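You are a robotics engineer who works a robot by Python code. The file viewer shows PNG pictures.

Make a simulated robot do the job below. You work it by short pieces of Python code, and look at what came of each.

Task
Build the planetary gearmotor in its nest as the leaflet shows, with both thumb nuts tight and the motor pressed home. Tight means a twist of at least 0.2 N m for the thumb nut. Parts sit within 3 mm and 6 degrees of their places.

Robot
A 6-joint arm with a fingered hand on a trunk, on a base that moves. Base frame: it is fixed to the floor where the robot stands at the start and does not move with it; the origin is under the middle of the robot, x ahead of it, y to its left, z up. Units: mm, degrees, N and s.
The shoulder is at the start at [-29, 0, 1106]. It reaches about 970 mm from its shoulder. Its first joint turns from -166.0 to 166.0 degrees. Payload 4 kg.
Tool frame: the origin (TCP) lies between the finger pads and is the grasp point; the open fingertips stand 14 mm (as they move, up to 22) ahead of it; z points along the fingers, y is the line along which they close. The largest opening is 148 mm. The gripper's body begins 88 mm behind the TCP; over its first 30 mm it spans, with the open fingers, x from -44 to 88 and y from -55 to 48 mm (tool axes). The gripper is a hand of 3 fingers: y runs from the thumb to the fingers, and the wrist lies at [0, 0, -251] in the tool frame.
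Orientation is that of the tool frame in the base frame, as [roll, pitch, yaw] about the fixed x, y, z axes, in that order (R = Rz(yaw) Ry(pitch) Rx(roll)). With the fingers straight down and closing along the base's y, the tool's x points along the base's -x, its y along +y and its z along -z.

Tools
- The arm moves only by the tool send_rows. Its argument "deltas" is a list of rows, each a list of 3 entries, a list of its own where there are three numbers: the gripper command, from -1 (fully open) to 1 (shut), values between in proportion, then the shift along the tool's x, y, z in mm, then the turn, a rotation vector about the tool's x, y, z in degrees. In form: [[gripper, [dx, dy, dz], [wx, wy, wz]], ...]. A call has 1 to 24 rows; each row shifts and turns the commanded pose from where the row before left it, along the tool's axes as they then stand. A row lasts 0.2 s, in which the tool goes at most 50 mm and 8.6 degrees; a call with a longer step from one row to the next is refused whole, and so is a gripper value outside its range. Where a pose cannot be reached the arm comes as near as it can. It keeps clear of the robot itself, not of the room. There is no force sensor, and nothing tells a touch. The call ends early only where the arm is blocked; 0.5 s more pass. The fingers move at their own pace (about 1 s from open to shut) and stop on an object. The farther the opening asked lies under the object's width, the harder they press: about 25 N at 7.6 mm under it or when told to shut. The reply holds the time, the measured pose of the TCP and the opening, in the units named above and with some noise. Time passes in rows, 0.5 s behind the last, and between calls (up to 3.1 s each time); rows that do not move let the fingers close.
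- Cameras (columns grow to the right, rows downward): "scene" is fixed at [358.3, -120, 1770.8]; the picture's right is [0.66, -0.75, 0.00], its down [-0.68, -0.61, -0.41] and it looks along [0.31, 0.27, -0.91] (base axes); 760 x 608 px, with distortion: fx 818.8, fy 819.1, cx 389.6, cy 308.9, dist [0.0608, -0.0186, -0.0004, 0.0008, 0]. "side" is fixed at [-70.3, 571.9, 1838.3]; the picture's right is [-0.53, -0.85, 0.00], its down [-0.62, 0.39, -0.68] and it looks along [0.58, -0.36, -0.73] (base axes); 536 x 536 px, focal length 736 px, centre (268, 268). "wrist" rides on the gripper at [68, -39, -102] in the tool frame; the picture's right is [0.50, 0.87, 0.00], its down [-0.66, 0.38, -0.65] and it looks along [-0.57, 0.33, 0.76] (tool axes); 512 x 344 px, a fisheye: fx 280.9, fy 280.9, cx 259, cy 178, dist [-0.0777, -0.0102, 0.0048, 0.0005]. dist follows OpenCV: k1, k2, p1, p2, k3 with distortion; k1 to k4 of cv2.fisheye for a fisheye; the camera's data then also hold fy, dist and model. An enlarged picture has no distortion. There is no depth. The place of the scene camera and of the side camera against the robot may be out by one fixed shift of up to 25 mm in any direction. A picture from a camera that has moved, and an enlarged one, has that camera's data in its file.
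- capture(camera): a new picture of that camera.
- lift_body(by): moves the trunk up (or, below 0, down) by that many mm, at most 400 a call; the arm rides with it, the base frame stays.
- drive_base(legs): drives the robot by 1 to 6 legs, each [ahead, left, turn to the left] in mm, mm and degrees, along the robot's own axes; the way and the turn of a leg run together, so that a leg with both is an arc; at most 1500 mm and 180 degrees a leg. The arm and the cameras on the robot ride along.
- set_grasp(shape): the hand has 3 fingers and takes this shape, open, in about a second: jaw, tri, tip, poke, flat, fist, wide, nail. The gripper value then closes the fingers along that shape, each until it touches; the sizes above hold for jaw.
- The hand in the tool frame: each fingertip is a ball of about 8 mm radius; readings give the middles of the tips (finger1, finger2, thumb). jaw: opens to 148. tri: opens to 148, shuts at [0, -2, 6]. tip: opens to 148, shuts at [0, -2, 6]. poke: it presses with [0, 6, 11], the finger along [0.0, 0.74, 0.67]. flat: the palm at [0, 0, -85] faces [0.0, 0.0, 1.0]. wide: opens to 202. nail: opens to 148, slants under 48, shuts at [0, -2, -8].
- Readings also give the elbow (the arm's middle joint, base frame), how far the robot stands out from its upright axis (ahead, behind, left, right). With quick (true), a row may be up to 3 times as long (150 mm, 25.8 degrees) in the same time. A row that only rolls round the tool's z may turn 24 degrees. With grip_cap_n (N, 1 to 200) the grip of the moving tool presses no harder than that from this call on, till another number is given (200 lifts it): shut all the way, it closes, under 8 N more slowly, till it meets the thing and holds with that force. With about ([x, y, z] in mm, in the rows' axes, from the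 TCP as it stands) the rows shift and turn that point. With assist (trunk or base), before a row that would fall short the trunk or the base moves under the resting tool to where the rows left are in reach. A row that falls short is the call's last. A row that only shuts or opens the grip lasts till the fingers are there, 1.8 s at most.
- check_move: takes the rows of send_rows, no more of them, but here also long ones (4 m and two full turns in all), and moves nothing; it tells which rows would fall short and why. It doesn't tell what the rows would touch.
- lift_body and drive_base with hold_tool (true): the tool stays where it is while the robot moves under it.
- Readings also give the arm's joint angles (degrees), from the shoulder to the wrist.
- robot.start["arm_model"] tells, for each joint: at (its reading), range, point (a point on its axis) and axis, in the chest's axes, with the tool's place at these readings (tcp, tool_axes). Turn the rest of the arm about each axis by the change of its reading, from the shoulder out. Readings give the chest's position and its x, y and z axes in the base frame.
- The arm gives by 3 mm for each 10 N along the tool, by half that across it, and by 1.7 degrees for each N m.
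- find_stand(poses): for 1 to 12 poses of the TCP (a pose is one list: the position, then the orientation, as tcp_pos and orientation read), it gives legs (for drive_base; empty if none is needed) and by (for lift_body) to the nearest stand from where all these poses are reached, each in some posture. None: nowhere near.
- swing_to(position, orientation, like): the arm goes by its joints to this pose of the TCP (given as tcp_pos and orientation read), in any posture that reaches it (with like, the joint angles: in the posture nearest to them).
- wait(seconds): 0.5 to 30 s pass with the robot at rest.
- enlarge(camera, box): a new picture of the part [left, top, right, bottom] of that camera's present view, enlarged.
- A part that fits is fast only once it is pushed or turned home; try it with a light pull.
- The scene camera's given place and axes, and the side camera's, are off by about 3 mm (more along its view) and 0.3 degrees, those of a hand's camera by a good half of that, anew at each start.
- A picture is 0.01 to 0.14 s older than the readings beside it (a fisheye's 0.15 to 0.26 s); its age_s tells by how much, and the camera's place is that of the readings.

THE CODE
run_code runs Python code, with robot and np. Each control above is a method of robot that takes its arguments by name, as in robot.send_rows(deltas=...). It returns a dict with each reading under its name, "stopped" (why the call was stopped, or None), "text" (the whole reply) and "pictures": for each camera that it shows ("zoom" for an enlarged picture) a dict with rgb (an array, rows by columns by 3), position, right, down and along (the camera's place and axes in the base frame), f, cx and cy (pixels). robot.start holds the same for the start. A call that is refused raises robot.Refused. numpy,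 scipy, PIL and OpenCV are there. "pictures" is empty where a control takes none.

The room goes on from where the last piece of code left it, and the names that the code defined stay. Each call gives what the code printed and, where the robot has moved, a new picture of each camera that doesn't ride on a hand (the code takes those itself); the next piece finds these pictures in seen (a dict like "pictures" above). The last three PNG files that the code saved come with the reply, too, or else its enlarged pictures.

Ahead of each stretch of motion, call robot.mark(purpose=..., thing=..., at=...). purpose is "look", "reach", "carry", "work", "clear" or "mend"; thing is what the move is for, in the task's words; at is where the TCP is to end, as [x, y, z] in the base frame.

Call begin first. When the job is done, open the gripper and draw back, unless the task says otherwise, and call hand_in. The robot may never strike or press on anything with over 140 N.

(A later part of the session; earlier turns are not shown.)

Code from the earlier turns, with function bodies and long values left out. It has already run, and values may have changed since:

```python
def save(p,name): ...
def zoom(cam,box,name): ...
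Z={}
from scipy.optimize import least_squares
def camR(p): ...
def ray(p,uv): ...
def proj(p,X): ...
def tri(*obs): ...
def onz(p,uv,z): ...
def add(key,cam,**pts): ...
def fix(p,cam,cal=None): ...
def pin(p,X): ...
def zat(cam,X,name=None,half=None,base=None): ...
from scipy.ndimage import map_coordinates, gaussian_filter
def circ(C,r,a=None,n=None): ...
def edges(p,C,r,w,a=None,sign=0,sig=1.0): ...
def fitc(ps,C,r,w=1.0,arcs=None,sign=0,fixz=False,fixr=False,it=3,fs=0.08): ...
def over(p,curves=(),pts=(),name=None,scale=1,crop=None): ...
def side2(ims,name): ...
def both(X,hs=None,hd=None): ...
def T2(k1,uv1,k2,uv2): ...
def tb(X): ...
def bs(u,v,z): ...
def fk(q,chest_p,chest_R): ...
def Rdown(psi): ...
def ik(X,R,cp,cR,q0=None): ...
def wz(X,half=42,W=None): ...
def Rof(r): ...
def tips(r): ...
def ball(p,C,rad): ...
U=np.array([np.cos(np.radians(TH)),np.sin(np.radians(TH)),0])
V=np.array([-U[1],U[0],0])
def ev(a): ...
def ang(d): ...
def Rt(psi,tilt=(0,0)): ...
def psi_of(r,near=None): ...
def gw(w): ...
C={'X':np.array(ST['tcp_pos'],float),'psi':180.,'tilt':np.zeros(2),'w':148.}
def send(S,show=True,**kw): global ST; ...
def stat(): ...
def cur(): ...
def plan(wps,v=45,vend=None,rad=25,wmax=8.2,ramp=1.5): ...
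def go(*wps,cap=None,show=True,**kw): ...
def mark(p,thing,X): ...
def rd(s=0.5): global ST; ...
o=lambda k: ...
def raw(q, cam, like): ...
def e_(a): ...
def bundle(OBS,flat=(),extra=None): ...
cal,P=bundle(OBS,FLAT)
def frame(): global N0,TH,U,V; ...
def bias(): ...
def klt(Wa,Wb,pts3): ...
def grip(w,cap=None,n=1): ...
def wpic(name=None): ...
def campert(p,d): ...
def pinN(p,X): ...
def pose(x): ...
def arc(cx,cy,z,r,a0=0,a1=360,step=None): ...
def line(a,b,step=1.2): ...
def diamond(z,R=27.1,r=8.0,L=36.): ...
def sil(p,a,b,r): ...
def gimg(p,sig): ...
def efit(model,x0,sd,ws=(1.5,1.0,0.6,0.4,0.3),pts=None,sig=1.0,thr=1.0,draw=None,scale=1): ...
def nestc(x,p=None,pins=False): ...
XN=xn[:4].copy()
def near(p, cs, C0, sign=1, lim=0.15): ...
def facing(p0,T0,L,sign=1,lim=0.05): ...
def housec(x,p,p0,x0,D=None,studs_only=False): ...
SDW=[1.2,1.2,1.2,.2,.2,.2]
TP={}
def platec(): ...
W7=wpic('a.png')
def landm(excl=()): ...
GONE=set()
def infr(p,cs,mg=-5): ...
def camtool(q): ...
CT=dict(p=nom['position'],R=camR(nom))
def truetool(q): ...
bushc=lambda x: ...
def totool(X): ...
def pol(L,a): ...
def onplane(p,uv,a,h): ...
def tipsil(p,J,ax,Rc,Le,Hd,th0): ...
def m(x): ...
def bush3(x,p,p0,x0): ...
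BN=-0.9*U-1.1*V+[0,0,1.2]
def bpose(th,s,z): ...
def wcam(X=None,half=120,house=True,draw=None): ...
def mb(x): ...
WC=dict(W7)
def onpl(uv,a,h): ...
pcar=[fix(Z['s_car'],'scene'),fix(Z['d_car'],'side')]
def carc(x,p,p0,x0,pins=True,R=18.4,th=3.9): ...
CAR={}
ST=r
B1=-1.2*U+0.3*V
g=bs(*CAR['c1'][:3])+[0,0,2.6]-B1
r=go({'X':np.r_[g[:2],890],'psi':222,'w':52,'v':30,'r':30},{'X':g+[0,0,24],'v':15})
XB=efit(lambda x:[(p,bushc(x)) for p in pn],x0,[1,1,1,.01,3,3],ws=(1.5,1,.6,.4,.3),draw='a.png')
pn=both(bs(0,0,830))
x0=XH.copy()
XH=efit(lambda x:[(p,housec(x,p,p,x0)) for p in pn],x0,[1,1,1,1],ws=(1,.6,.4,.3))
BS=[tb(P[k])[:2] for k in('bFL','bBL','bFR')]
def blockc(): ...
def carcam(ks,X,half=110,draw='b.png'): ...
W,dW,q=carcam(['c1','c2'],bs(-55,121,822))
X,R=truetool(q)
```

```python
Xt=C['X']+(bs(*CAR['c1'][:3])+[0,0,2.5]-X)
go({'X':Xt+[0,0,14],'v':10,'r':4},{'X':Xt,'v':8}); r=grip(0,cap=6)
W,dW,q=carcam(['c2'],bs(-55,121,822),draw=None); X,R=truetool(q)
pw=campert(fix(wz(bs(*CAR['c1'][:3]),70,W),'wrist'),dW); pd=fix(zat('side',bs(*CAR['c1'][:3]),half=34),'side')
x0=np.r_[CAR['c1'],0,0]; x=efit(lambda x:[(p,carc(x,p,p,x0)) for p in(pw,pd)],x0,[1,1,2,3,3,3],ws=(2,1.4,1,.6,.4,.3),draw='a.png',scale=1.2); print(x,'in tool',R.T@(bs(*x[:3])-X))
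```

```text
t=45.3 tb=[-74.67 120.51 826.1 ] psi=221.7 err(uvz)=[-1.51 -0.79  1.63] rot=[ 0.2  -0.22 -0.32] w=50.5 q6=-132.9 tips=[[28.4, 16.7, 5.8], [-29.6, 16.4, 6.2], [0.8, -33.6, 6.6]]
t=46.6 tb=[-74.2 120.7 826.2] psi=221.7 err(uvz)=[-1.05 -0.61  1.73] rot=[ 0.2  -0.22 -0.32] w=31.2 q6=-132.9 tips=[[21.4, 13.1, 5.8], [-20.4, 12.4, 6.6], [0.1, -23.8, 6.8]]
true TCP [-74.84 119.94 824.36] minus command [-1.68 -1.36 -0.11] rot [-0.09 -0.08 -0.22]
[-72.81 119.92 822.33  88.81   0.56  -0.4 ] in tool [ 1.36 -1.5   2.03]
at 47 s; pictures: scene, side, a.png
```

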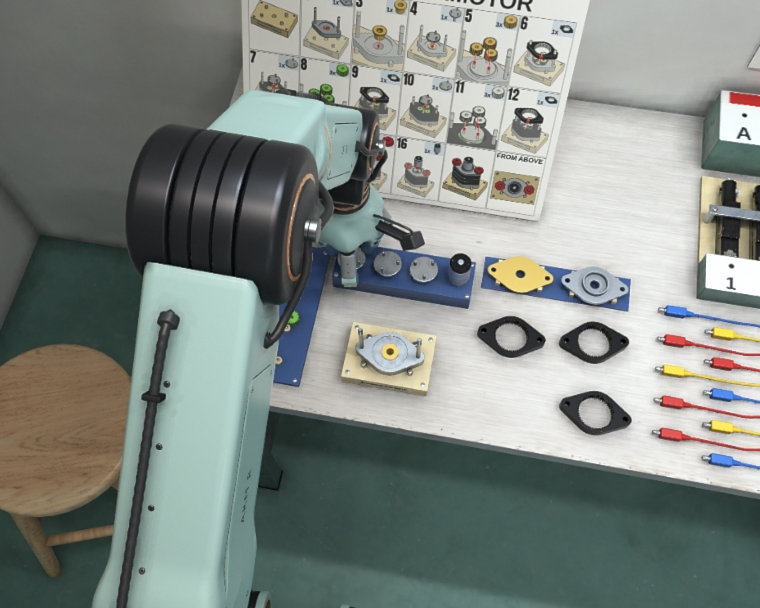

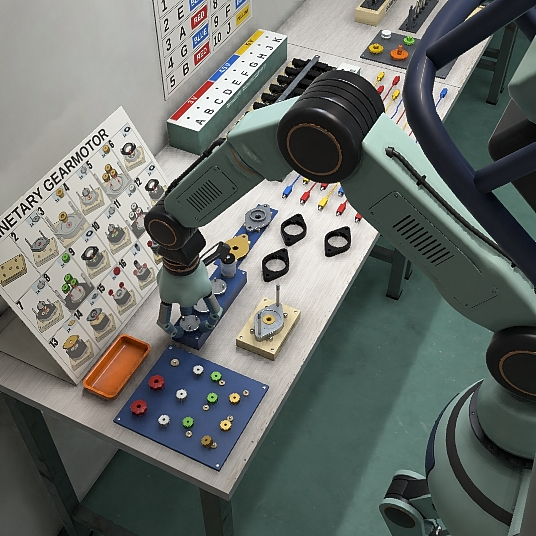

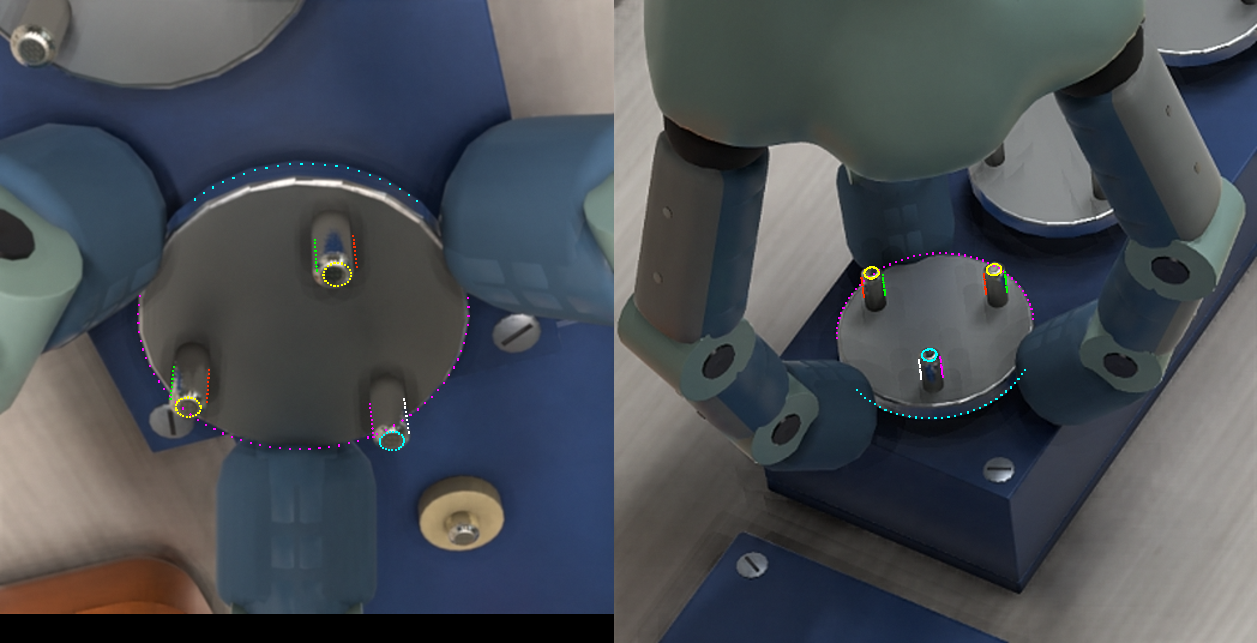

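```python
mark('carry','output carrier',bs(0.8,0.4,824))
go({'X':C['X']+0.8*U+[0,0,3],'v':3,'r':1},{'dz':22,'v':10},{'dz':20,'v':16},cap=10)
W=wpic('a.png'); zat('side',C['X']-[0,0,14],'b.png');
```

```text
t=48.2 tb=[-74.27 122.14 871.2 ] psi=221.7 err(uvz)=[-1.91  0.83  1.73] rot=[ 0.27 -0.16 -0.32] w=30.9 q6=-133.2 tips=[[21.0, 12.5, 6.6], [-19.8, 10.9, 5.0], [0.1, -23.2, 5.9]]
at 48 s; pictures: scene, side, a.png, b.png
```

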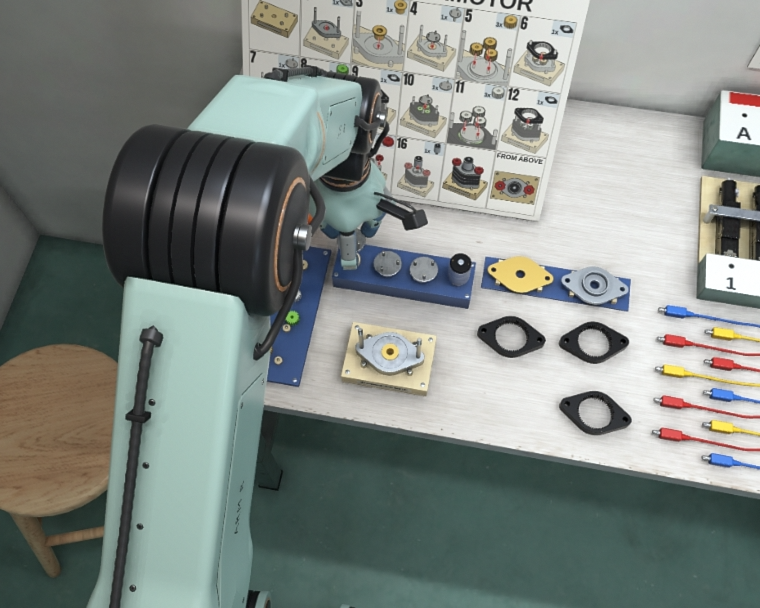

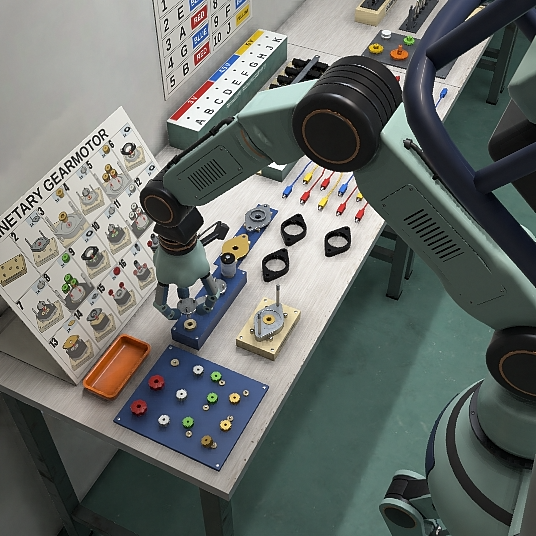

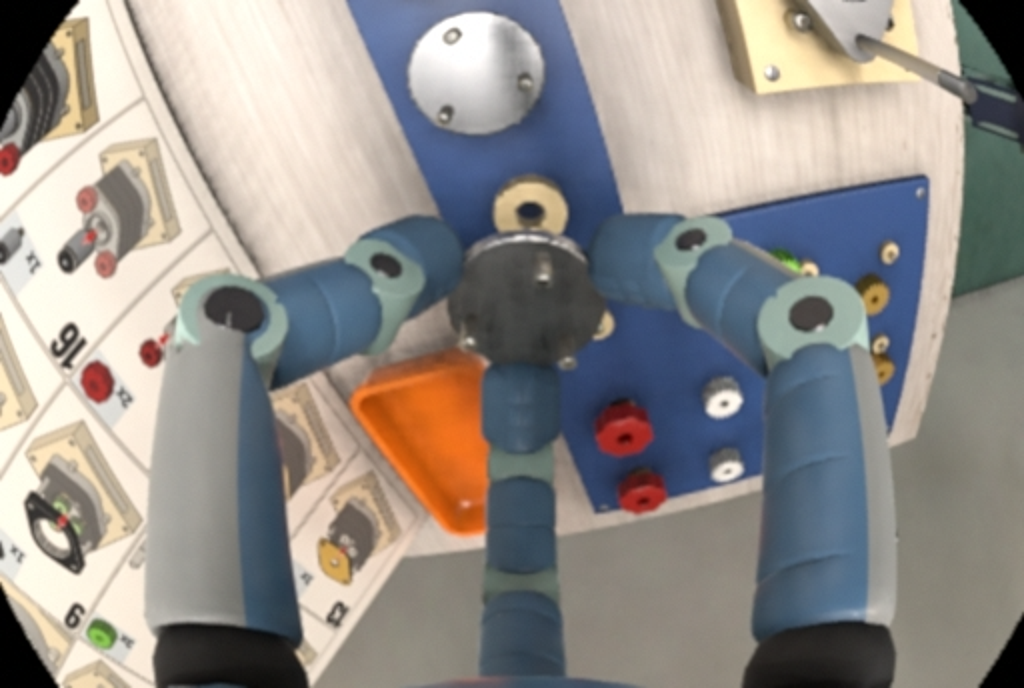

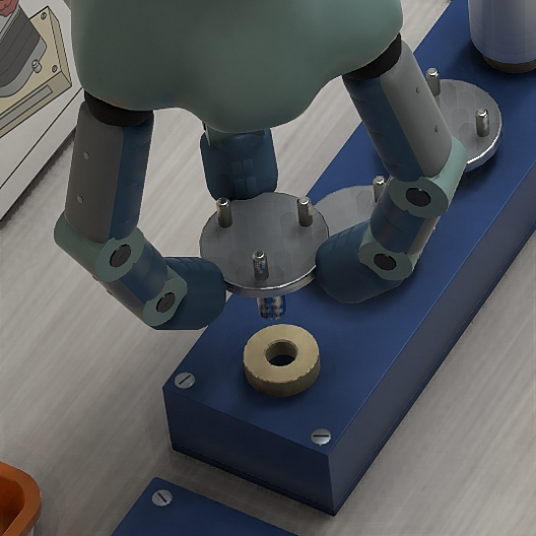

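```python
pd=fix(zat('side',C['X']-[0,0,14]),'side'); W=wpic(); pw=fix(wz(C['X']-[0,0,3],70,W),'wrist')
def shaftc(x,p,p0,x0,L):
    T=pose(x); a,b=T([[0,0,-L+5.5],[0,0,-L+1]]); d=np.cross(b-a,a-p['position']); d/=np.linalg.norm(d)
    A=arc(0,0,0,3.6)
    return [np.linspace(a+s*3.95*d,b+s*3.95*d,12) for s in(1,-1)]+[T(A[i]-[0,0,L]) for i in facing(p0,pose(x0),A,1,0.3)]
x0=np.r_[-72.5,120.5,822.3+45,88.8,0,0]
x=efit(lambda x:[(pd,carc(x[:6],pd,pd,x0)+shaftc(x[:6],pd,pd,x0,x[6]))],np.r_[x0,28],[1.5,1.5,.7,3,2,2,3],ws=(3,2,1.4,1,.6,.4,.3),draw='c.png'); print(x); LS=x[6]
tg=bs(XB[0],XB[1],XB[2]+LS+2+6)-BN
r=go({'z':902,'v':25,'r':25},{'X':np.r_[tg[:2],902],'psi':215,'r':20,'v':35},{'X':tg,'v':18})
def carfit(x0,shaft=False,draw='b.png',extra=None):
    W,dW,qb=wcam(); X,R=truetool(qb)
    pw=campert(fix(wz(bs(*x0[:3]),75,W),'wrist'),dW); pd=fix(zat('side',bs(*x0[:3])-[0,0,12],half=36),'side')
    x=efit(lambda x:[(pw,carc(x,pw,pw,x0)),(pd,carc(x,pd,pd,x0)+(shaftc(x,pd,pd,x0,LS) if shaft else []))],x0,[2,2,2,3,3,3],ws=(3,2,1.4,1,.6,.4,.3),draw=draw,scale=1.2)
    print('carrier',x,'in tool',R.T@(bs(*x[:3])-X)); return x
x=carfit(np.r_[XB[0]+1,XB[1],XB[2]+LS+6,82,0,0],True); print('shaft end',tb(pose(x)([0,0,-LS])),'bush',XB[:3])
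```

```text
[-71.56 121.74 867.97  87.49   0.32   0.48  30.45]
t=50.4 tb=[  1.12   0.55 853.8 ] psi=215.0 err(uvz)=[-0.62 -0.94 -0.86] rot=[-0.08 -0.06 -0.02] w=31.5 q6=-139.7 tips=[[22.3, 12.5, 6.5], [-19.1, 12.4, 4.7], [0.1, -23.2, 5.9]]
true TCP [ -1.39   0.79 854.54] minus command [-3.14 -0.7  -0.12] rot [-0.82 -1.12  0.04]
carrier [  1.82  -0.68 852.57  82.52  -0.74   3.3 ] in tool [ 3.   -1.78  2.06]
shaft end [  0.07  -1.07 822.17] bush [  0.85   0.39 817.41]
at 50 s; pictures: scene, side, c.png, b.png
```

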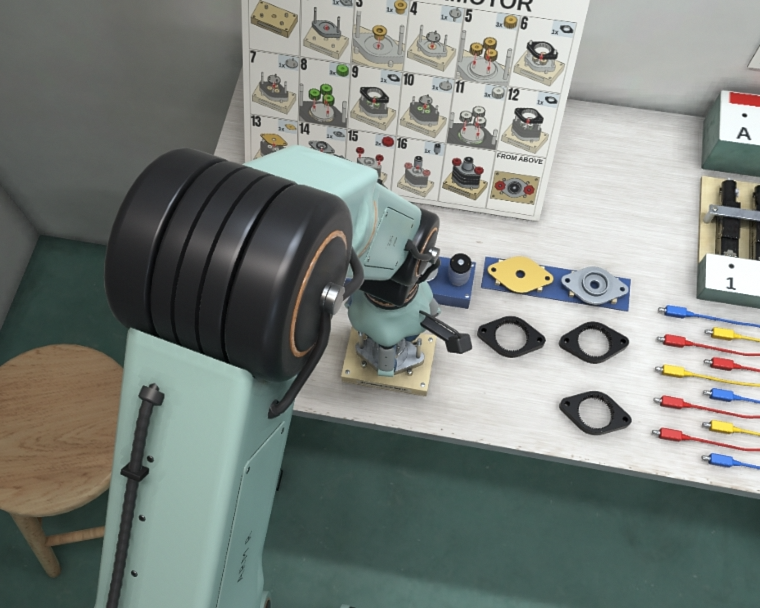

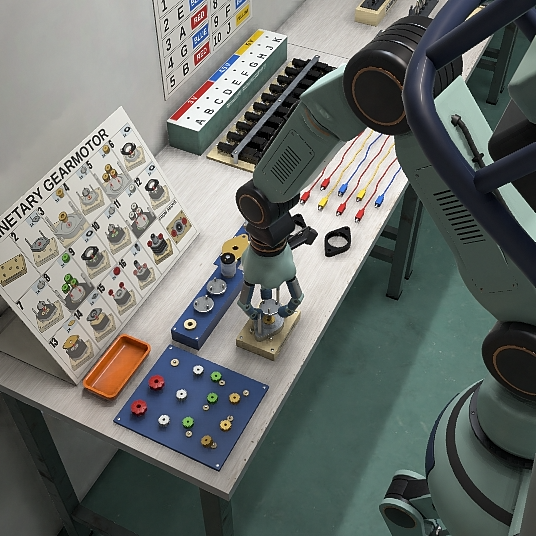

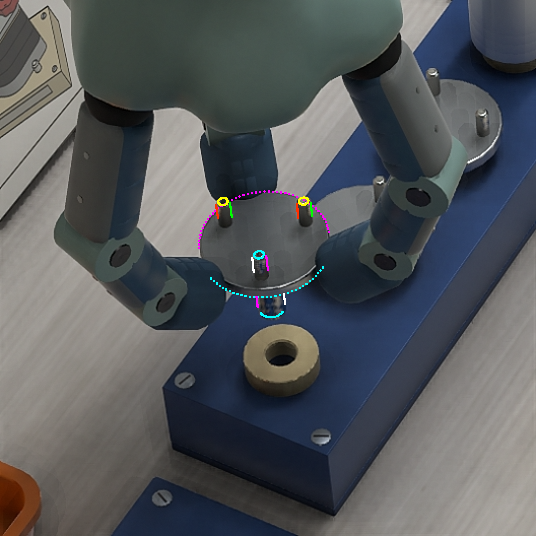

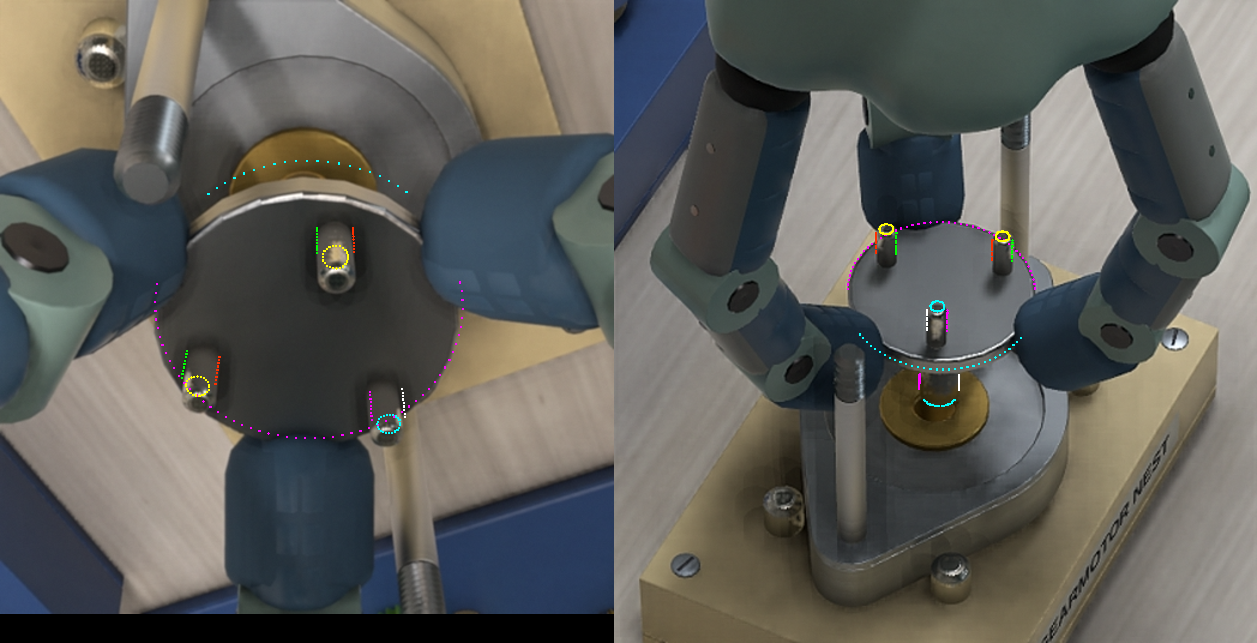

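```python
FT=dict(rho=[5,13.3,27,36,54,82],
 t=np.array([[18,-17,42,-40],[25.4,-17,47.6,-42],[37.1,-16.4,56.2,-44.5],[43.8,-17,60.5,-46],[57.5,-18.4,67.2,-50],[78.3,-18.2,66,-50]]),
 f=np.array([[25,-10,42,-40],[32.5,-11.6,47,-42.5],[42.3,-11.6,54,-44.3],[51.4,-13.3,59.2,-46.8],[64.9,-16,66.3,-50.5],[78.3,-18.2,66,-50]]))
def fingers(X,R,rho):
    caps=[]
    for a,k in((30,'f'),(150,'f'),(-90,'t')):
        rd_,zd,rm,zm=[np.interp(rho,FT['rho'],FT[k][:,j]) for j in range(4)]
        T=np.array([rho,6.]);J=np.array([rd_,zd]);c=T+(J-T)/np.linalg.norm(J-T)*4
        pts=[X+R@(r_*e_(a)+[0,0,z_]) for r_,z_ in(c,J,(rm,zm),(37,-88))]
        caps+=[(pts[0],pts[1],10.4),(pts[1],pts[2],9.8),(pts[2],pts[3],11.)]
    return caps
def handocc():
    X=C['X']+0.5*(np.array(ST['tcp_pos'])-C['X']);R=Rt(C['psi'],C['tilt']);t=np.array(ST['fingertips']);rho=np.linalg.norm(t[:,:2],axis=1).mean()
    return [('cap',)+c for c in fingers(X,R,rho)]+[('palm',X+R@[0,0,-88.],49.),('palm',X+R@[0,0,-125.],45.)]
def visible(p,c,occ,mg=1.5):
    o=np.array(p['position']);D=o-c;L=np.linalg.norm(D,axis=1);D=D/L[:,None];ok=np.ones(len(c),bool)
    for t in occ:
        if t[0]=='cap':
            a,b,r=t[1:]
            for s in np.linspace(0,1,max(2,int(np.linalg.norm(b-a)/3)+1)):
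                q=a+(b-a)*s-c;l=(q*D).sum(1);d2=(q*q).sum(1)-l*l
                ok&=~((d2<(r+mg)**2)&(l>(-2 if r>8 else r+2))&(l<L))
        elif t[0] in('disc','palm'):
            l=(t[1][2]-c[:,2])/D[:,2];h=c+D*l[:,None]
            ok&=~((np.linalg.norm(h[:,:2]-t[1][:2],axis=1)<t[2]+mg)&(l>(t[3] if len(t)>3 else 6))&(l<L-(25 if t[0]=='palm' else 0)))
        elif t[0]=='dia':
            T,z=t[1],t[2];l=(z-c[:,2])/D[:,2];h=c+D*l[:,None];hh=tb(h)[:,:2]-T[:2];a=np.radians(T[3]);x_=np.abs(hh@[np.cos(a),np.sin(a)]);y_=np.abs(hh@[-np.sin(a),np.cos(a)])
            ins=(x_*.53+y_*.848<27+mg)&(y_<27+mg)&(x_<44+mg)
            if len(t)>4: ins&=np.hypot(x_,y_)>t[4]-mg
            ok&=~(ins&(l>t[3]))
    return ok
def efit(model,x0,sd,ws=(1.5,1.0,0.6,0.4,0.3),pts=None,sig=1.0,thr=1.0,draw=None,scale=1,occ=(),wt=0.3,ret=False):
    x0=np.array(x0,float);x=x0.copy();sd=np.array(sd,float)
    for w in ws:
        E=[];VIS=[];O=occ(x) if callable(occ) else occ
        for p,cs in model(x):
            im=gimg(p,sig);H,Wd=im.shape[:2];e=[];vs=np.split(visible(p,np.vstack(cs),O),np.cumsum([len(c) for c in cs])[:-1]);VIS.append(vs)
            for c,vv in zip(cs,vs):
                uv=pinN(p,c);t=np.gradient(uv,axis=0);n=np.c_[-t[:,1],t[:,0]];n/=np.linalg.norm(n,axis=1)[:,None]+1e-9
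                ppm=p['f']/np.mean((c-p['position'])@p['along']);wp=max(2.,w*ppm);ts=np.linspace(-wp,wp,41)
                S=uv[None]+ts[:,None,None]*n[None]
                sm=lambda S: np.stack([map_coordinates(im[...,k],[S[...,1],S[...,0]],order=1,mode='nearest') for k in range(3)],-1)
                g=np.linalg.norm(sm(S+.5*n[None])-sm(S-.5*n[None]),axis=-1)
                pk=np.zeros_like(g);pk[1:-1]=g[1:-1]*((g[1:-1]>=g[:-2])&(g[1:-1]>=g[2:]))
                k=np.argmax(pk*np.exp(-0.5*(ts/wp)**2)[:,None],axis=0);j=np.arange(len(c));k=np.clip(k,1,39)
                y0,y1,y2=g[k-1,j],g[k,j],g[k+1,j];d=np.clip(0.5*(y0-y2)/(y0-2*y1+y2-1e-9),-1,1)
                q=uv+(ts[k]+d*(ts[1]-ts[0]))[:,None]*n
                ok=vv&(pk[k,j]>thr)&(q[:,0]>2)&(q[:,0]<Wd-3)&(q[:,1]>2)&(q[:,1]<H-3)
                e.append((q,n*(ok*np.minimum(1,pk[k,j]/(4*thr)))[:,None]/ppm,ok))
            E.append([np.concatenate([a[i] for a in e]) for i in range(3)])
        sc=max(0.08,w/4)
        def f(y):
            r=[]
            for (p,cs),(q,n,ok) in zip(model(y),E):
                d=((pinN(p,np.vstack(cs))-q)*n).sum(1)/sc; r.append(np.sign(d)*np.sqrt(np.log1p(d*d))*sc/max(wt*.5,w*.6))
            r.append((y-x0)/sd)
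            if pts: r.append(pts(y))
            return np.concatenate(r)
        s=least_squares(f,x,x_scale=np.minimum(sd,1),max_nfev=10); x=s.x
    global QUAL
    QUAL=[]
    for (p,cs),(q,n,ok),vs in zip(model(x),E,VIS):
        c=np.vstack(cs);uv=pinN(p,c);H,Wd=p['rgb'].shape[:2];ins=np.concatenate(vs)&(uv[:,0]>2)&(uv[:,0]<Wd-3)&(uv[:,1]>2)&(uv[:,1]<H-3)
        d=np.abs(((uv-q)*n).sum(1)); QUAL.append((int(ins.sum()),round(float((ok&(d<0.15))[ins].mean()),2) if ins.any() else 0))
    if draw: side2([over(p,[c[v] for c,v in zip(cs,vs) if v.any()],scale=scale) for (p,cs),vs in zip(model(x),VIS)],draw)
    return x
STACK=[]  # occluders on the nest
def studocc(): return [('cap',)+tuple(pose(XH)([[s*36,0,0],[s*36,0,54]]))+(3.,) for s in(1,-1)]
def nestocc(): return studocc()+[('dia',XH,XH[2],16.),('dia',XH,XH[2]-7,8.)]+STACK
def nestpins(p):
    cs=[]
    for s in(1,-1):
        for t in(1,-1): cs.append(pose(XN)(arc(s*29.55,t*18.65,8.0,2.4)))
    return cs
def wcam(X=None,half=135,occ=(),draw=None,house=True):
    W=wpic(); p=fix(wz(bs(0,0,815) if X is None else X,half,W),'wrist')
    cs=nestc(XN)+housec(XH,p,p,XH,studs_only=True)+([pose(XH)(diamond(-.2,26.8,7.7))] if house else [])
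    O=handocc()+nestocc()[:3]+STACK+list(occ)
    best=None
    for ws in((3,2,1.4,1,.6,.4,.3),(1.2,.8,.5,.3)):
        d=efit(lambda x:[(campert(p,x),cs)],np.zeros(6),SDW,ws=ws,occ=O)
        if best is None or QUAL[0][1]>best[0][0][1]: best=(QUAL,d)
        if QUAL[0][1]>0.7: break
    d=best[1]
    if draw: efit(lambda x:[(campert(p,x),cs)],d,SDW,ws=(.3,),occ=O,draw=draw)
    print('cam',d,best[0]); return W,d,campert(p,d)
def carfit(x0,shaft=False,draw='b.png',house=True):
    W,dW,qb=wcam(occ=[('disc',bs(*x0[:3]),19.)],draw='a.png',house=house); X,R=truetool(qb)
    pw=campert(fix(wz(bs(*x0[:3]),75,W),'wrist'),dW); pd=fix(zat('side',bs(*x0[:3])-[0,0,12],half=36),'side')
    x0=np.array(x0,float); x0[:3]=tb(X+R@np.array([0.7,-0.7,2.0]))
    x=efit(lambda x:[(pw,carc(x,pw,pw,x0)),(pd,carc(x,pd,pd,x0)+(shaftc(x,pd,pd,x0,LS) if shaft else []))],x0,[2,2,2,3,2,2],ws=(2.5,1.8,1.2,.8,.5,.3),draw=draw,scale=1.2,occ=handocc()+studocc())
    print('carrier',x,QUAL,'in tool',R.T@(bs(*x[:3])-X)); return x
x=carfit(np.r_[XB[0]+1,XB[1],XB[2]+LS+6,82,0,0],True); print('shaft end',tb(pose(x)([0,0,-LS])),'bush',XB[:3])
```

```text
cam [-0.38 -1.73 -2.6   0.08  0.11 -0.08] [(377, 0.45)]
true TCP [ -0.49   0.06 853.14] minus command [-2.24 -1.43 -1.52] rot [-0.29  0.09  0.03]
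carrier [  1.8   -0.69 852.36  81.88   0.19   1.43] [(193, 0.6), (232, 0.66)] in tool [ 1.92 -1.46  0.78]
shaft end [  1.04  -0.58 821.92] bush [  0.85   0.39 817.41]
at 50 s; pictures: a.png, b.png
```

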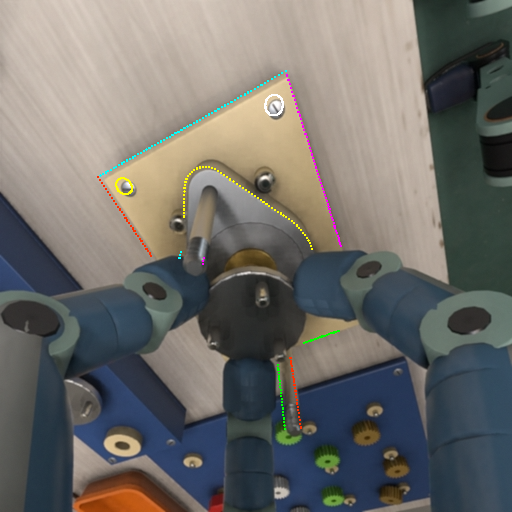

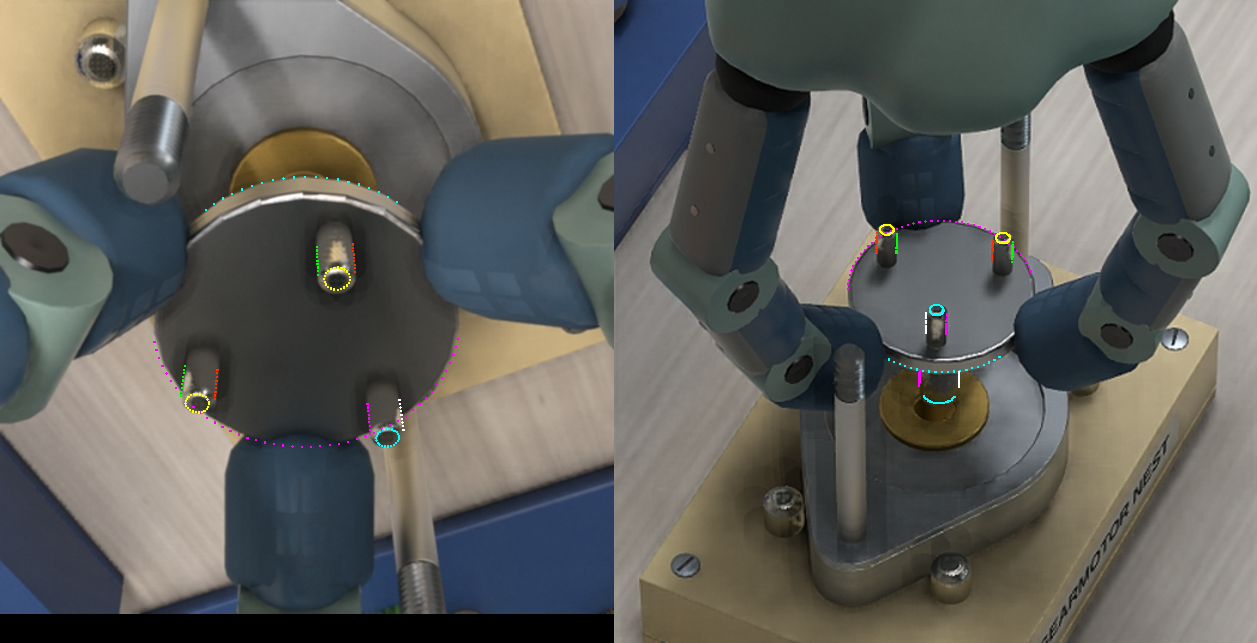

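```python
import time
def findcirc(p,c,rng=4.0):
    """best image shift of the closed curve c"""
    im=gimg(p,1.0); gy,gx=np.gradient(im,axis=(0,1)); uv=pinN(p,c); t=np.gradient(uv,axis=0);n=np.c_[-t[:,1],t[:,0]];n/=np.linalg.norm(n,axis=1)[:,None]+1e-9
    ppm=p['f']/np.mean((c-p['position'])@p['along']); H,Wd=im.shape[:2]; ctr=np.zeros(2)
    for rg,st in((rng*ppm,max(1.,rng*ppm/40)),(2,0.25)):
        s=np.arange(-rg,rg+1e-6,st); G=np.stack(np.meshgrid(s,s),-1).reshape(-1,2)+ctr; Q=uv[None]+G[:,None]
        g=np.sqrt(sum((map_coordinates(gx[...,k],[Q[...,1],Q[...,0]],order=1)*n[:,0]+map_coordinates(gy[...,k],[Q[...,1],Q[...,0]],order=1)*n[:,1])**2 for k in range(3)))
        sc=np.sqrt(g).mean(1); ctr=G[np.argmax(sc)]
    return ctr,sc.max(),ppm
def marks():
    L=[pose(XN)(arc(s*48,t*31,0.0,2.95)) for s in(1,-1) for t in(1,-1)]+platec()+blockc()
    L+=[pose(TP[n])(arc(0,0,0,2.3)) for n in TP if n[0] in 'wgy' and n!='y1' and n not in GONE]
    L+=[pose(np.r_[TP[n][:2],791.3])(arc(0,0,0,7.0 if n=='p_b' else 5.1)) for n in ('p_b',)]
    return L
def wcam(occ=(),draw=None,near=None,nmax=7,edges=True):
    W=wpic(); P0=fix(W,'wrist'); O=handocc()+nestocc()+list(occ)+[('disc',bs(70.2,120.4,z),14.,3) for z in (825,840,856) if 'motor' not in GONE]+[('disc',bs(*CAR[k][:3]),18.5,3) for k in CAR if k not in GONE]
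    cand=[]
    for c in marks():
        m=c.mean(0); d=m-P0['position']; cs=(d@P0['along'])/np.linalg.norm(d)
        if cs<0.58 or -d[2]/np.linalg.norm(d)<0.38: continue
        u,v=proj(P0,m)
        if 14<u<498 and 14<v<330 and visible(P0,c,O,2.5).all(): cand.append((np.linalg.norm(d),c,(u,v)))
    cand.sort(key=lambda t:t[0]); obs=[]; pics=[]
    for _,c,(u,v) in cand[:nmax]:
        p=None
        for q in pics:
            uv=pinN(q,c.mean(0)[None])[0]
            if (uv>50).all() and (uv<462).all(): p=q;break
        if p is None: p=fix(wz(c.mean(0),42,W),'wrist'); pics.append(p)
        sh,sc,ppm=findcirc(p,c); obs.append((p,c,pinN(p,c).mean(0)+sh,ppm))
    def pr(x): return np.concatenate([(pinN(campert(p,x),c).mean(0)-uv)/(0.0007*p['f']) for p,c,uv,ppm in obs]) if obs else np.zeros(1)
    best=None
    for drop in [None]+list(range(len(obs))):
        mk=np.ones(max(1,2*len(obs)))
        if drop is not None: mk[2*drop:2*drop+2]=0
        s=least_squares(lambda x:np.r_[pr(x)*mk,x/SDW],np.zeros(6),loss='soft_l1'); cst=np.log1p(pr(s.x)**2).sum()+((s.x/SDW)**2).sum()/2
        if best is None or cst<best[0]: best=(cst,s.x)
    d=least_squares(lambda x:np.r_[pr(x),x/SDW*0.8],best[1],loss='cauchy',f_scale=1.5).x
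    res=np.linalg.norm(pr(d).reshape(-1,2),axis=1) if obs else []
    print('cam',d,'res',np.round(res,1))
    if draw:
        ims=[]
        for p,c,uv,ppm in obs:
            ims.append(over(campert(p,d),[c],crop=(uv[0]-50,uv[1]-50,uv[0]+50,uv[1]+50),scale=1.5))
        side2(ims,draw)
    return W,d,campert(P0,d)
def carfit(x0,shaft=False,draw='b.png'):
    W,dW,qb=wcam(occ=[('disc',bs(*x0[:3]),19.)],draw='a.png'); X,R=truetool(qb)
    pw=campert(fix(wz(bs(*x0[:3]),75,W),'wrist'),dW); pd=fix(zat('side',bs(*x0[:3])-[0,0,12],half=36),'side')
    x0=np.array(x0,float); x0[:3]=tb(X+R@np.array([0.7,-0.7,2.0]))
    x=efit(lambda x:[(pw,carc(x,pw,pw,x0)),(pd,carc(x,pd,pd,x0)+(shaftc(x,pd,pd,x0,LS) if shaft else []))],x0,[2,2,2,3,2,2],ws=(2.5,1.8,1.2,.8,.5,.3),draw=draw,scale=1.2,occ=handocc()+studocc())
    print('carrier',x,QUAL,'in tool',R.T@(bs(*x[:3])-X)); return x
t0=time.time(); x=carfit(np.r_[XB[0]+1,XB[1],XB[2]+LS+6,82,0,0],True); print('shaft end',tb(pose(x)([0,0,-LS])),'bush',XB[:3],time.time()-t0)
```

```text
cam [ 0.64 -2.89 -0.48 -0.01  0.12 -0.15] res [0.7 0.4 0.6 0.4 0.8 1.3]
true TCP [  1.19   0.31 855.16] minus command [-0.56 -1.18  0.5 ] rot [-0.34  0.02 -0.04]
carrier [  2.08  -0.26 851.77  83.14  -0.32   1.26] [(194, 0.48), (233, 0.48)] in tool [ 0.96 -0.42  3.39]
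shaft end [  1.41  -0.43 821.33] bush [  0.85   0.39 817.41] 19.185270071029663
at 50 s; pictures: a.png, b.png
```

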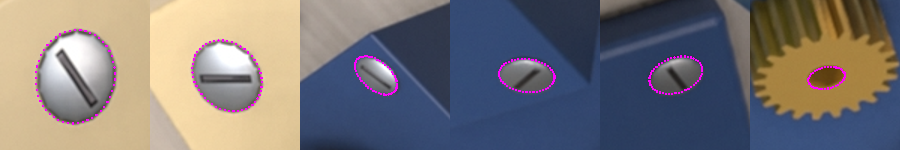

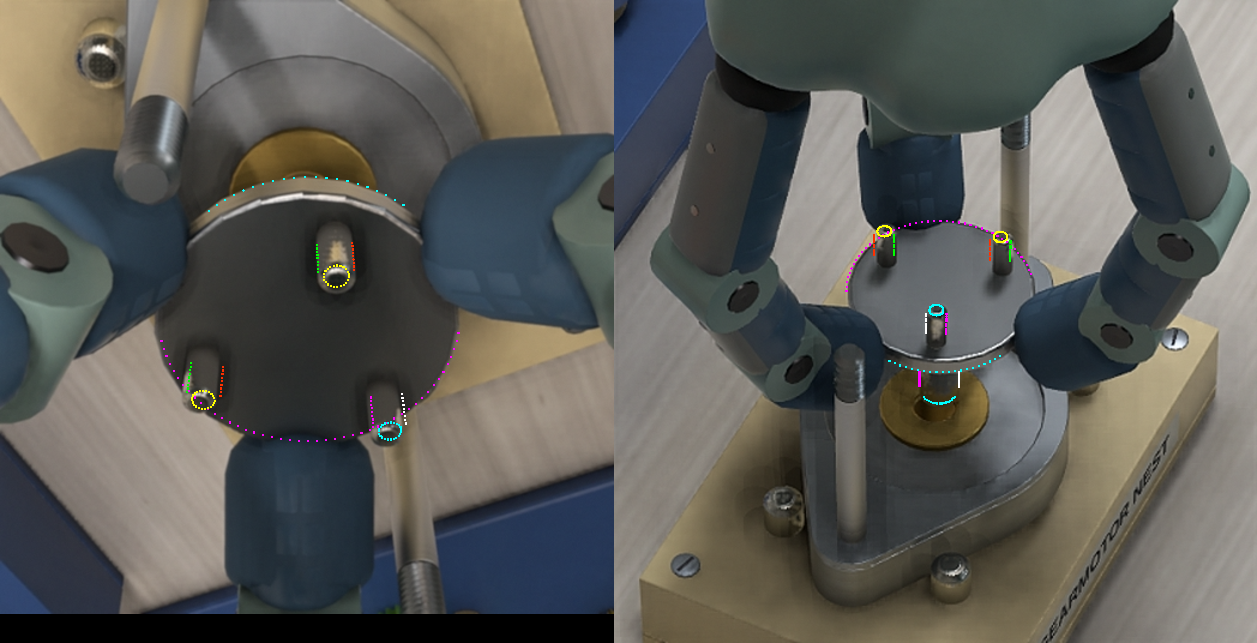

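```python
W,dW,qb=wcam(occ=[('disc',bs(1,0,852),19.)])
pw=campert(fix(wz(bs(1,0,845),75,W),'wrist'),dW); pd=fix(zat('side',bs(1,0,840),half=36),'side')
x0=np.array([3.2,-1,853.5,82,0,1.]); O=handocc()+studocc()
xa=efit(lambda x:[(pw,carc(x,pw,pw,x0))],x0,[3,3,3,3,2,2],ws=(1.5,1,.8,.5,.3),occ=O); print(xa,QUAL)
x1=np.array([1.8,-.7,852.4,82,0,1.]); xb_=efit(lambda x:[(pd,carc(x,pd,pd,x1)+shaftc(x,pd,pd,x1,LS))],x1,[3,3,.01,3,2,2],ws=(1.2,.8,.5,.3),occ=O); print(xb_,QUAL)
tops=[pose(XH)(arc(s*36,0,56,2.0)) for s in(1,-1)]
side2([over(pw,carc(xa,pw,pw,xa)+bushc(XB)+housec(XH,pw,pw,XH)+tops,scale=1.6),over(pd,carc(xb_,pd,pd,xb_)+bushc(XB)+housec(XH,pd,pd,XH,studs_only=True)+tops,scale=1.5)],'a.png')
```

```text
cam [ 0.64 -2.89 -0.48 -0.01  0.12 -0.15] res [0.7 0.4 0.6 0.4 0.8 1.3]
[  3.46  -0.54 854.44  81.87  -1.41  -0.16] [(192, 0.7)]
[  1.48  -0.88 852.4   81.95  -0.32   2.66] [(232, 0.63)]
at 50 s; pictures: a.png
```

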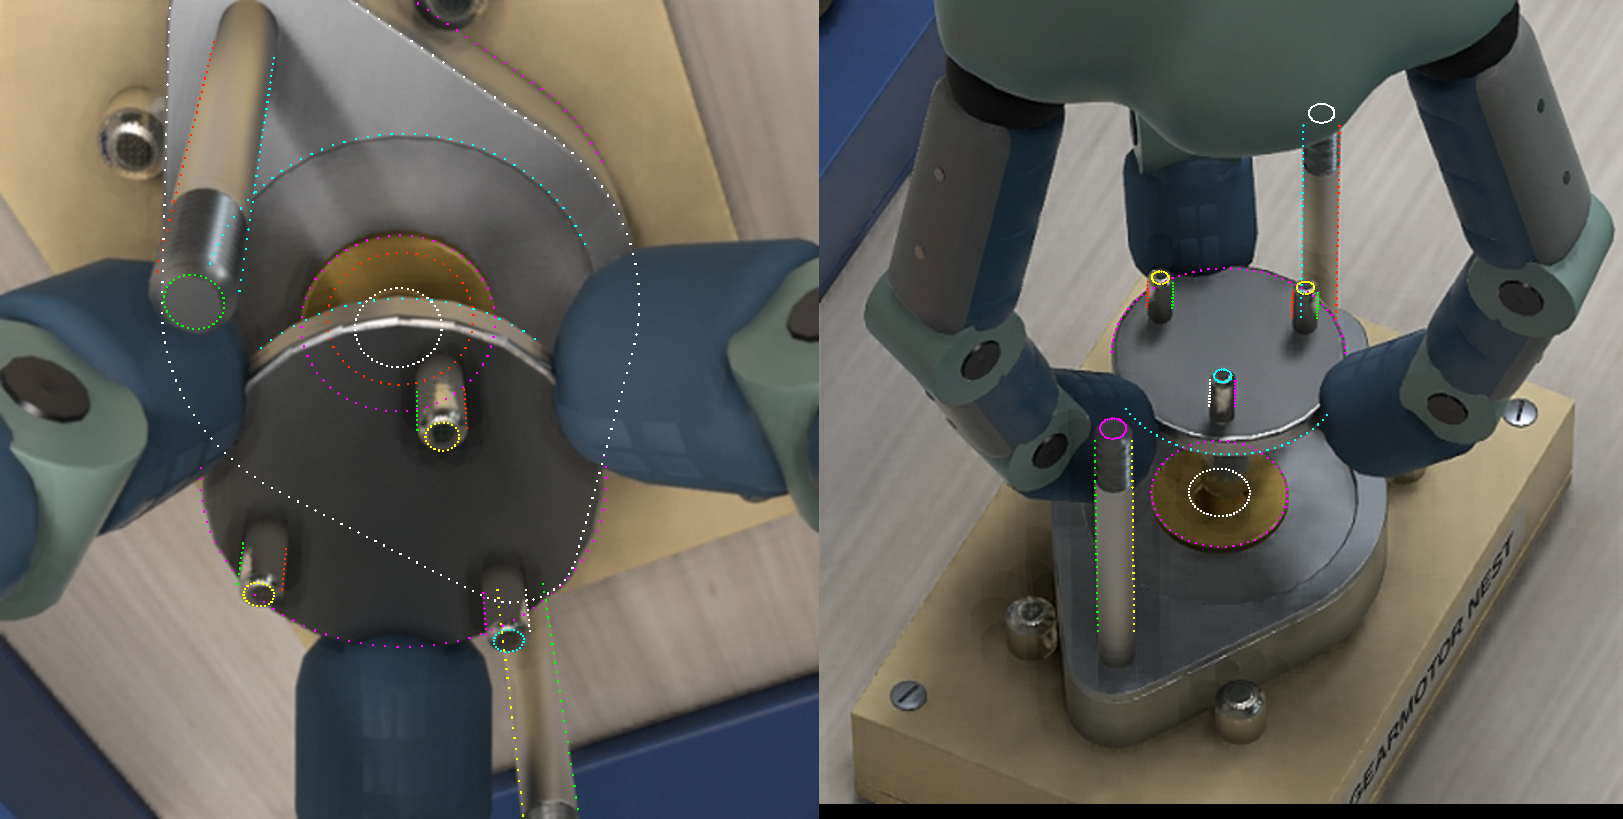

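```python
CD=dict(R=18.4,th=3.9,pr=13.2,ph=8.9,tr=1.35)
def carc(x,p,p0,x0,pins=True,D=None):
    D=D or CD; T=pose(x);T0=pose(x0);A=arc(0,0,0,18.4);s_=D['R']/18.4
    cs=[T(A[i]*s_-[0,0,.45]) for i in facing(p0,T0,A,-1,0.0)]+[T(A[i]*s_-[0,0,D['th']-.4]) for i in facing(p0,T0,A,1,0.3)]
    if pins:
        for k in range(3):
            c=D['pr']*e_(120*k); a,b=T([c+[0,0,2],c+[0,0,7.8]]); d=np.cross(b-a,a-p['position']); d/=np.linalg.norm(d)
            cs+=[np.linspace(a+s*1.98*d,b+s*1.98*d,9) for s in(1,-1)]+[T(arc(0,0,0,1.35)*D['tr']/1.35+c+[0,0,D['ph']])]
    return cs
x0=np.array([2.0,-.4,852.3,82,0,1.])
pw2=campert(fix(wz(bs(2,0,855),50,W),'wrist'),dW); pd2=fix(zat('side',bs(1,0,843),half=24),'side')
def m(x):
    D=dict(zip(('R','th','pr','ph','tr'),x[6:11])); return [(pw2,carc(x[:6],pw2,pw2,x0,D=D)),(pd2,carc(x[:6],pd2,pd2,x0,D=D)+shaftc(x[:6],pd2,pd2,x0,x[11]))]
x=efit(m,np.r_[x0,18.5,3.9,13.4,9.2,1.35,LS],[2,2,2,3,2,2,.5,.5,.5,.7,.2,1],ws=(1.2,1,.8,.5,.3,.3),occ=O,draw='a.png',scale=1.4); print(x,QUAL,tb(pose(x[:6])([0,0,-x[11]])))
```

```text
[  1.93  -0.36 851.73  79.78  -0.12   1.56  18.2    4.28  13.17   9.73   1.31  31.25] [(193, 0.65), (232, 0.66)] [  1.08  -0.42 820.49]
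at 50 s; pictures: a.png
```

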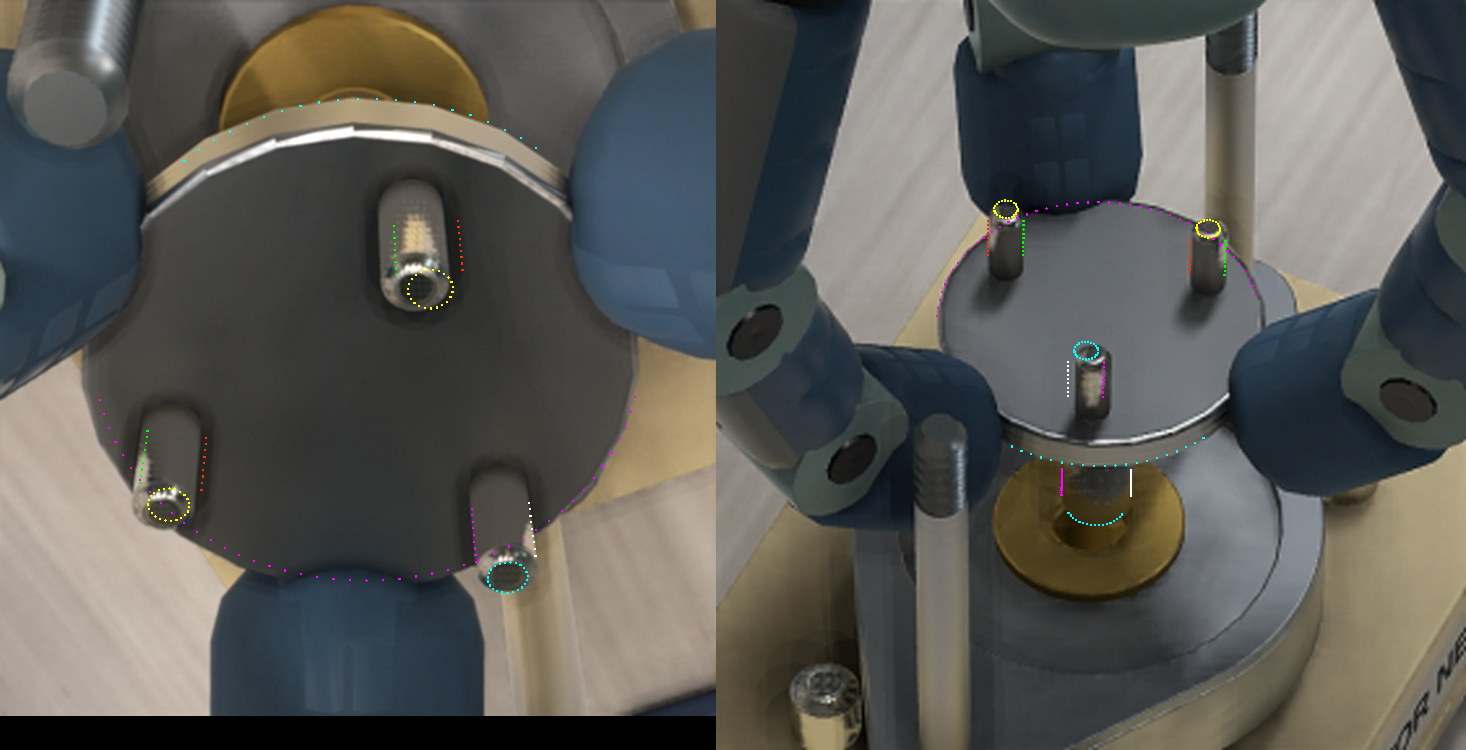

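```python
def px(u,v,s,off=0): return ((u-off+0.5)/s-0.5,(v+0.5)/s-0.5)
Q=[]
for a,b in [((163,508),(1005,210)),((507,577),(1093,355)),((415,287),(1208,228))]:
    X_,e=tri((pw2,px(*a,1.4)),(pd2,px(*b,1.4,716))); Q.append(tb(X_)); print(tb(X_),e)
Q=np.array(Q); print(Q.mean(0),np.linalg.norm(Q-Q.mean(0),axis=1),np.degrees(np.arctan2(*(Q-Q.mean(0))[:,[1,0]].T)))
n=np.cross(Q[1]-Q[0],Q[2]-Q[0]);n/=np.linalg.norm(n);print(n,Q.mean(0)-n*(9+30.5))
```

```text
[  4.43  12.95 861.23] 0.17699751577503442
[-10.22  -5.15 861.49] 0.4317481841820141
[ 12.6   -8.29 860.74] 0.28311121716510773
[  2.27  -0.16 861.16] [13.29 13.45 13.15] [  80.65 -158.23  -38.18]
[ 0.03 -0.01  1.  ] [  1.03   0.27 821.68]
at 50 s; pictures: none, as the robot has not moved
```

```python
X=C['X']-0.3*U+0.55*V
go({'X':X-[0,0,2.5],'v':2.5,'r':1},{'X':X-[0,0,8],'v':3,'r':1},{'X':X-0.4*U-[0,0,24.3],'v':7})
W=wpic(); pw=fix(wz(bs(1,0,828),75,W),'wrist'); pd=fix(zat('side',bs(1,0,828),half=36),'side')
x0=np.array([1.3,.35,852.2-24.3,81,0,0.5]); side2([over(p,carc(x0,p,p,x0)) for p in(pw,pd)],'a.png')
```

```text
t=52.2 tb=[ -1.28   2.94 831.8 ] psi=215.0 err(uvz)=[-2.33  0.9   1.44] rot=[ 0.06 -0.08 -0.02] w=31.4 q6=-139.7 tips=[[22.3, 12.5, 6.5], [-18.8, 11.4, 4.8], [0.1, -23.2, 5.9]]
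at 52 s; pictures: scene, side, a.png
```

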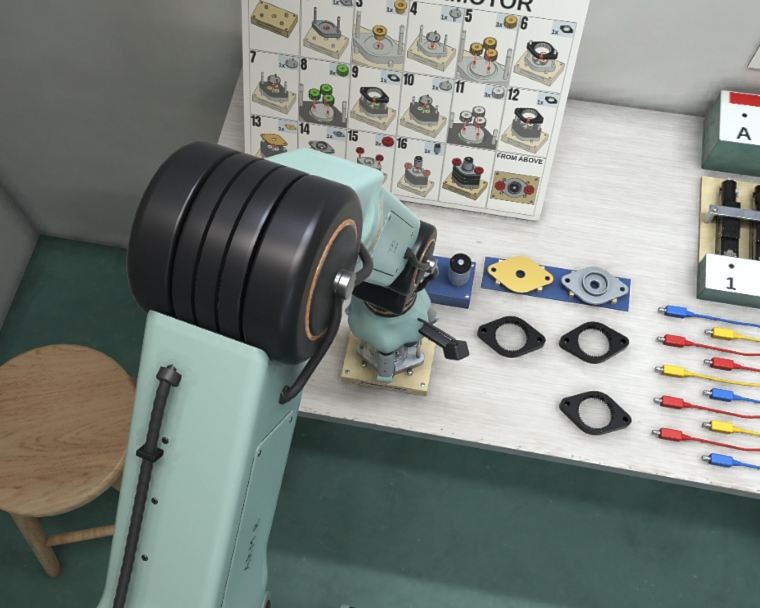

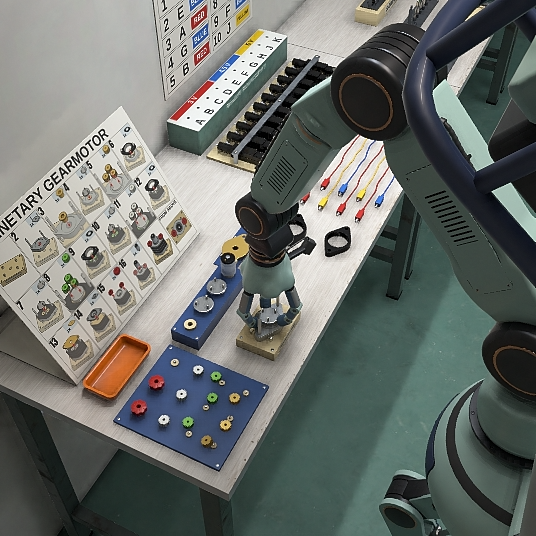

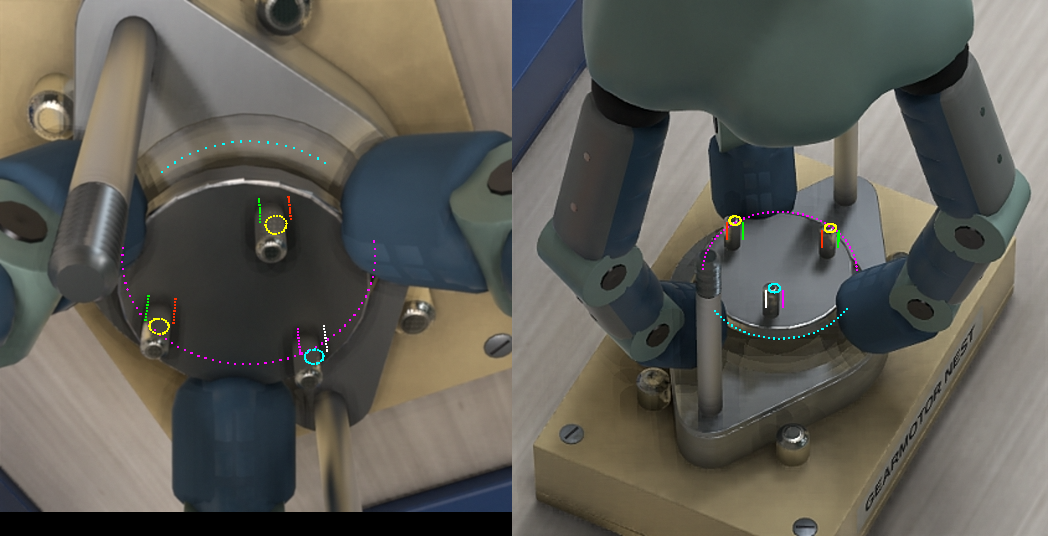

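```python
W,dW,qb=wcam(occ=[('disc',bs(1,0,828),19.)]); X,R=truetool(qb)
q=campert(pw,dW); side2([over(p,carc(x0,p,p,x0)) for p in(q,pd)],'a.png')
Q=[]
for a,b in [((154,347),(733,222)),((308,378),(772,290)),((270,251),(828,229))]:
    X_,e=tri((q,a),(pd,px(*b,1,512))); Q.append(tb(X_)); print(tb(X_),e)
print(np.mean(Q,0))
```

```text
cam [-0.05 -1.86 -1.23  0.05  0.17 -0.08] res [0.9 1.2 0.9 0.8]
true TCP [ -0.75   1.23 830.86] minus command [-1.8  -0.81  0.5 ] rot [-0.24  0.09 -0.03]
[  2.74  13.86 836.86] 0.24231471689101347
[-11.88  -3.81 837.03] 0.30038513915640713
[ 10.7   -7.45 837.14] 0.2635420787915271
[  0.52   0.87 837.01]
at 52 s; pictures: a.png
```

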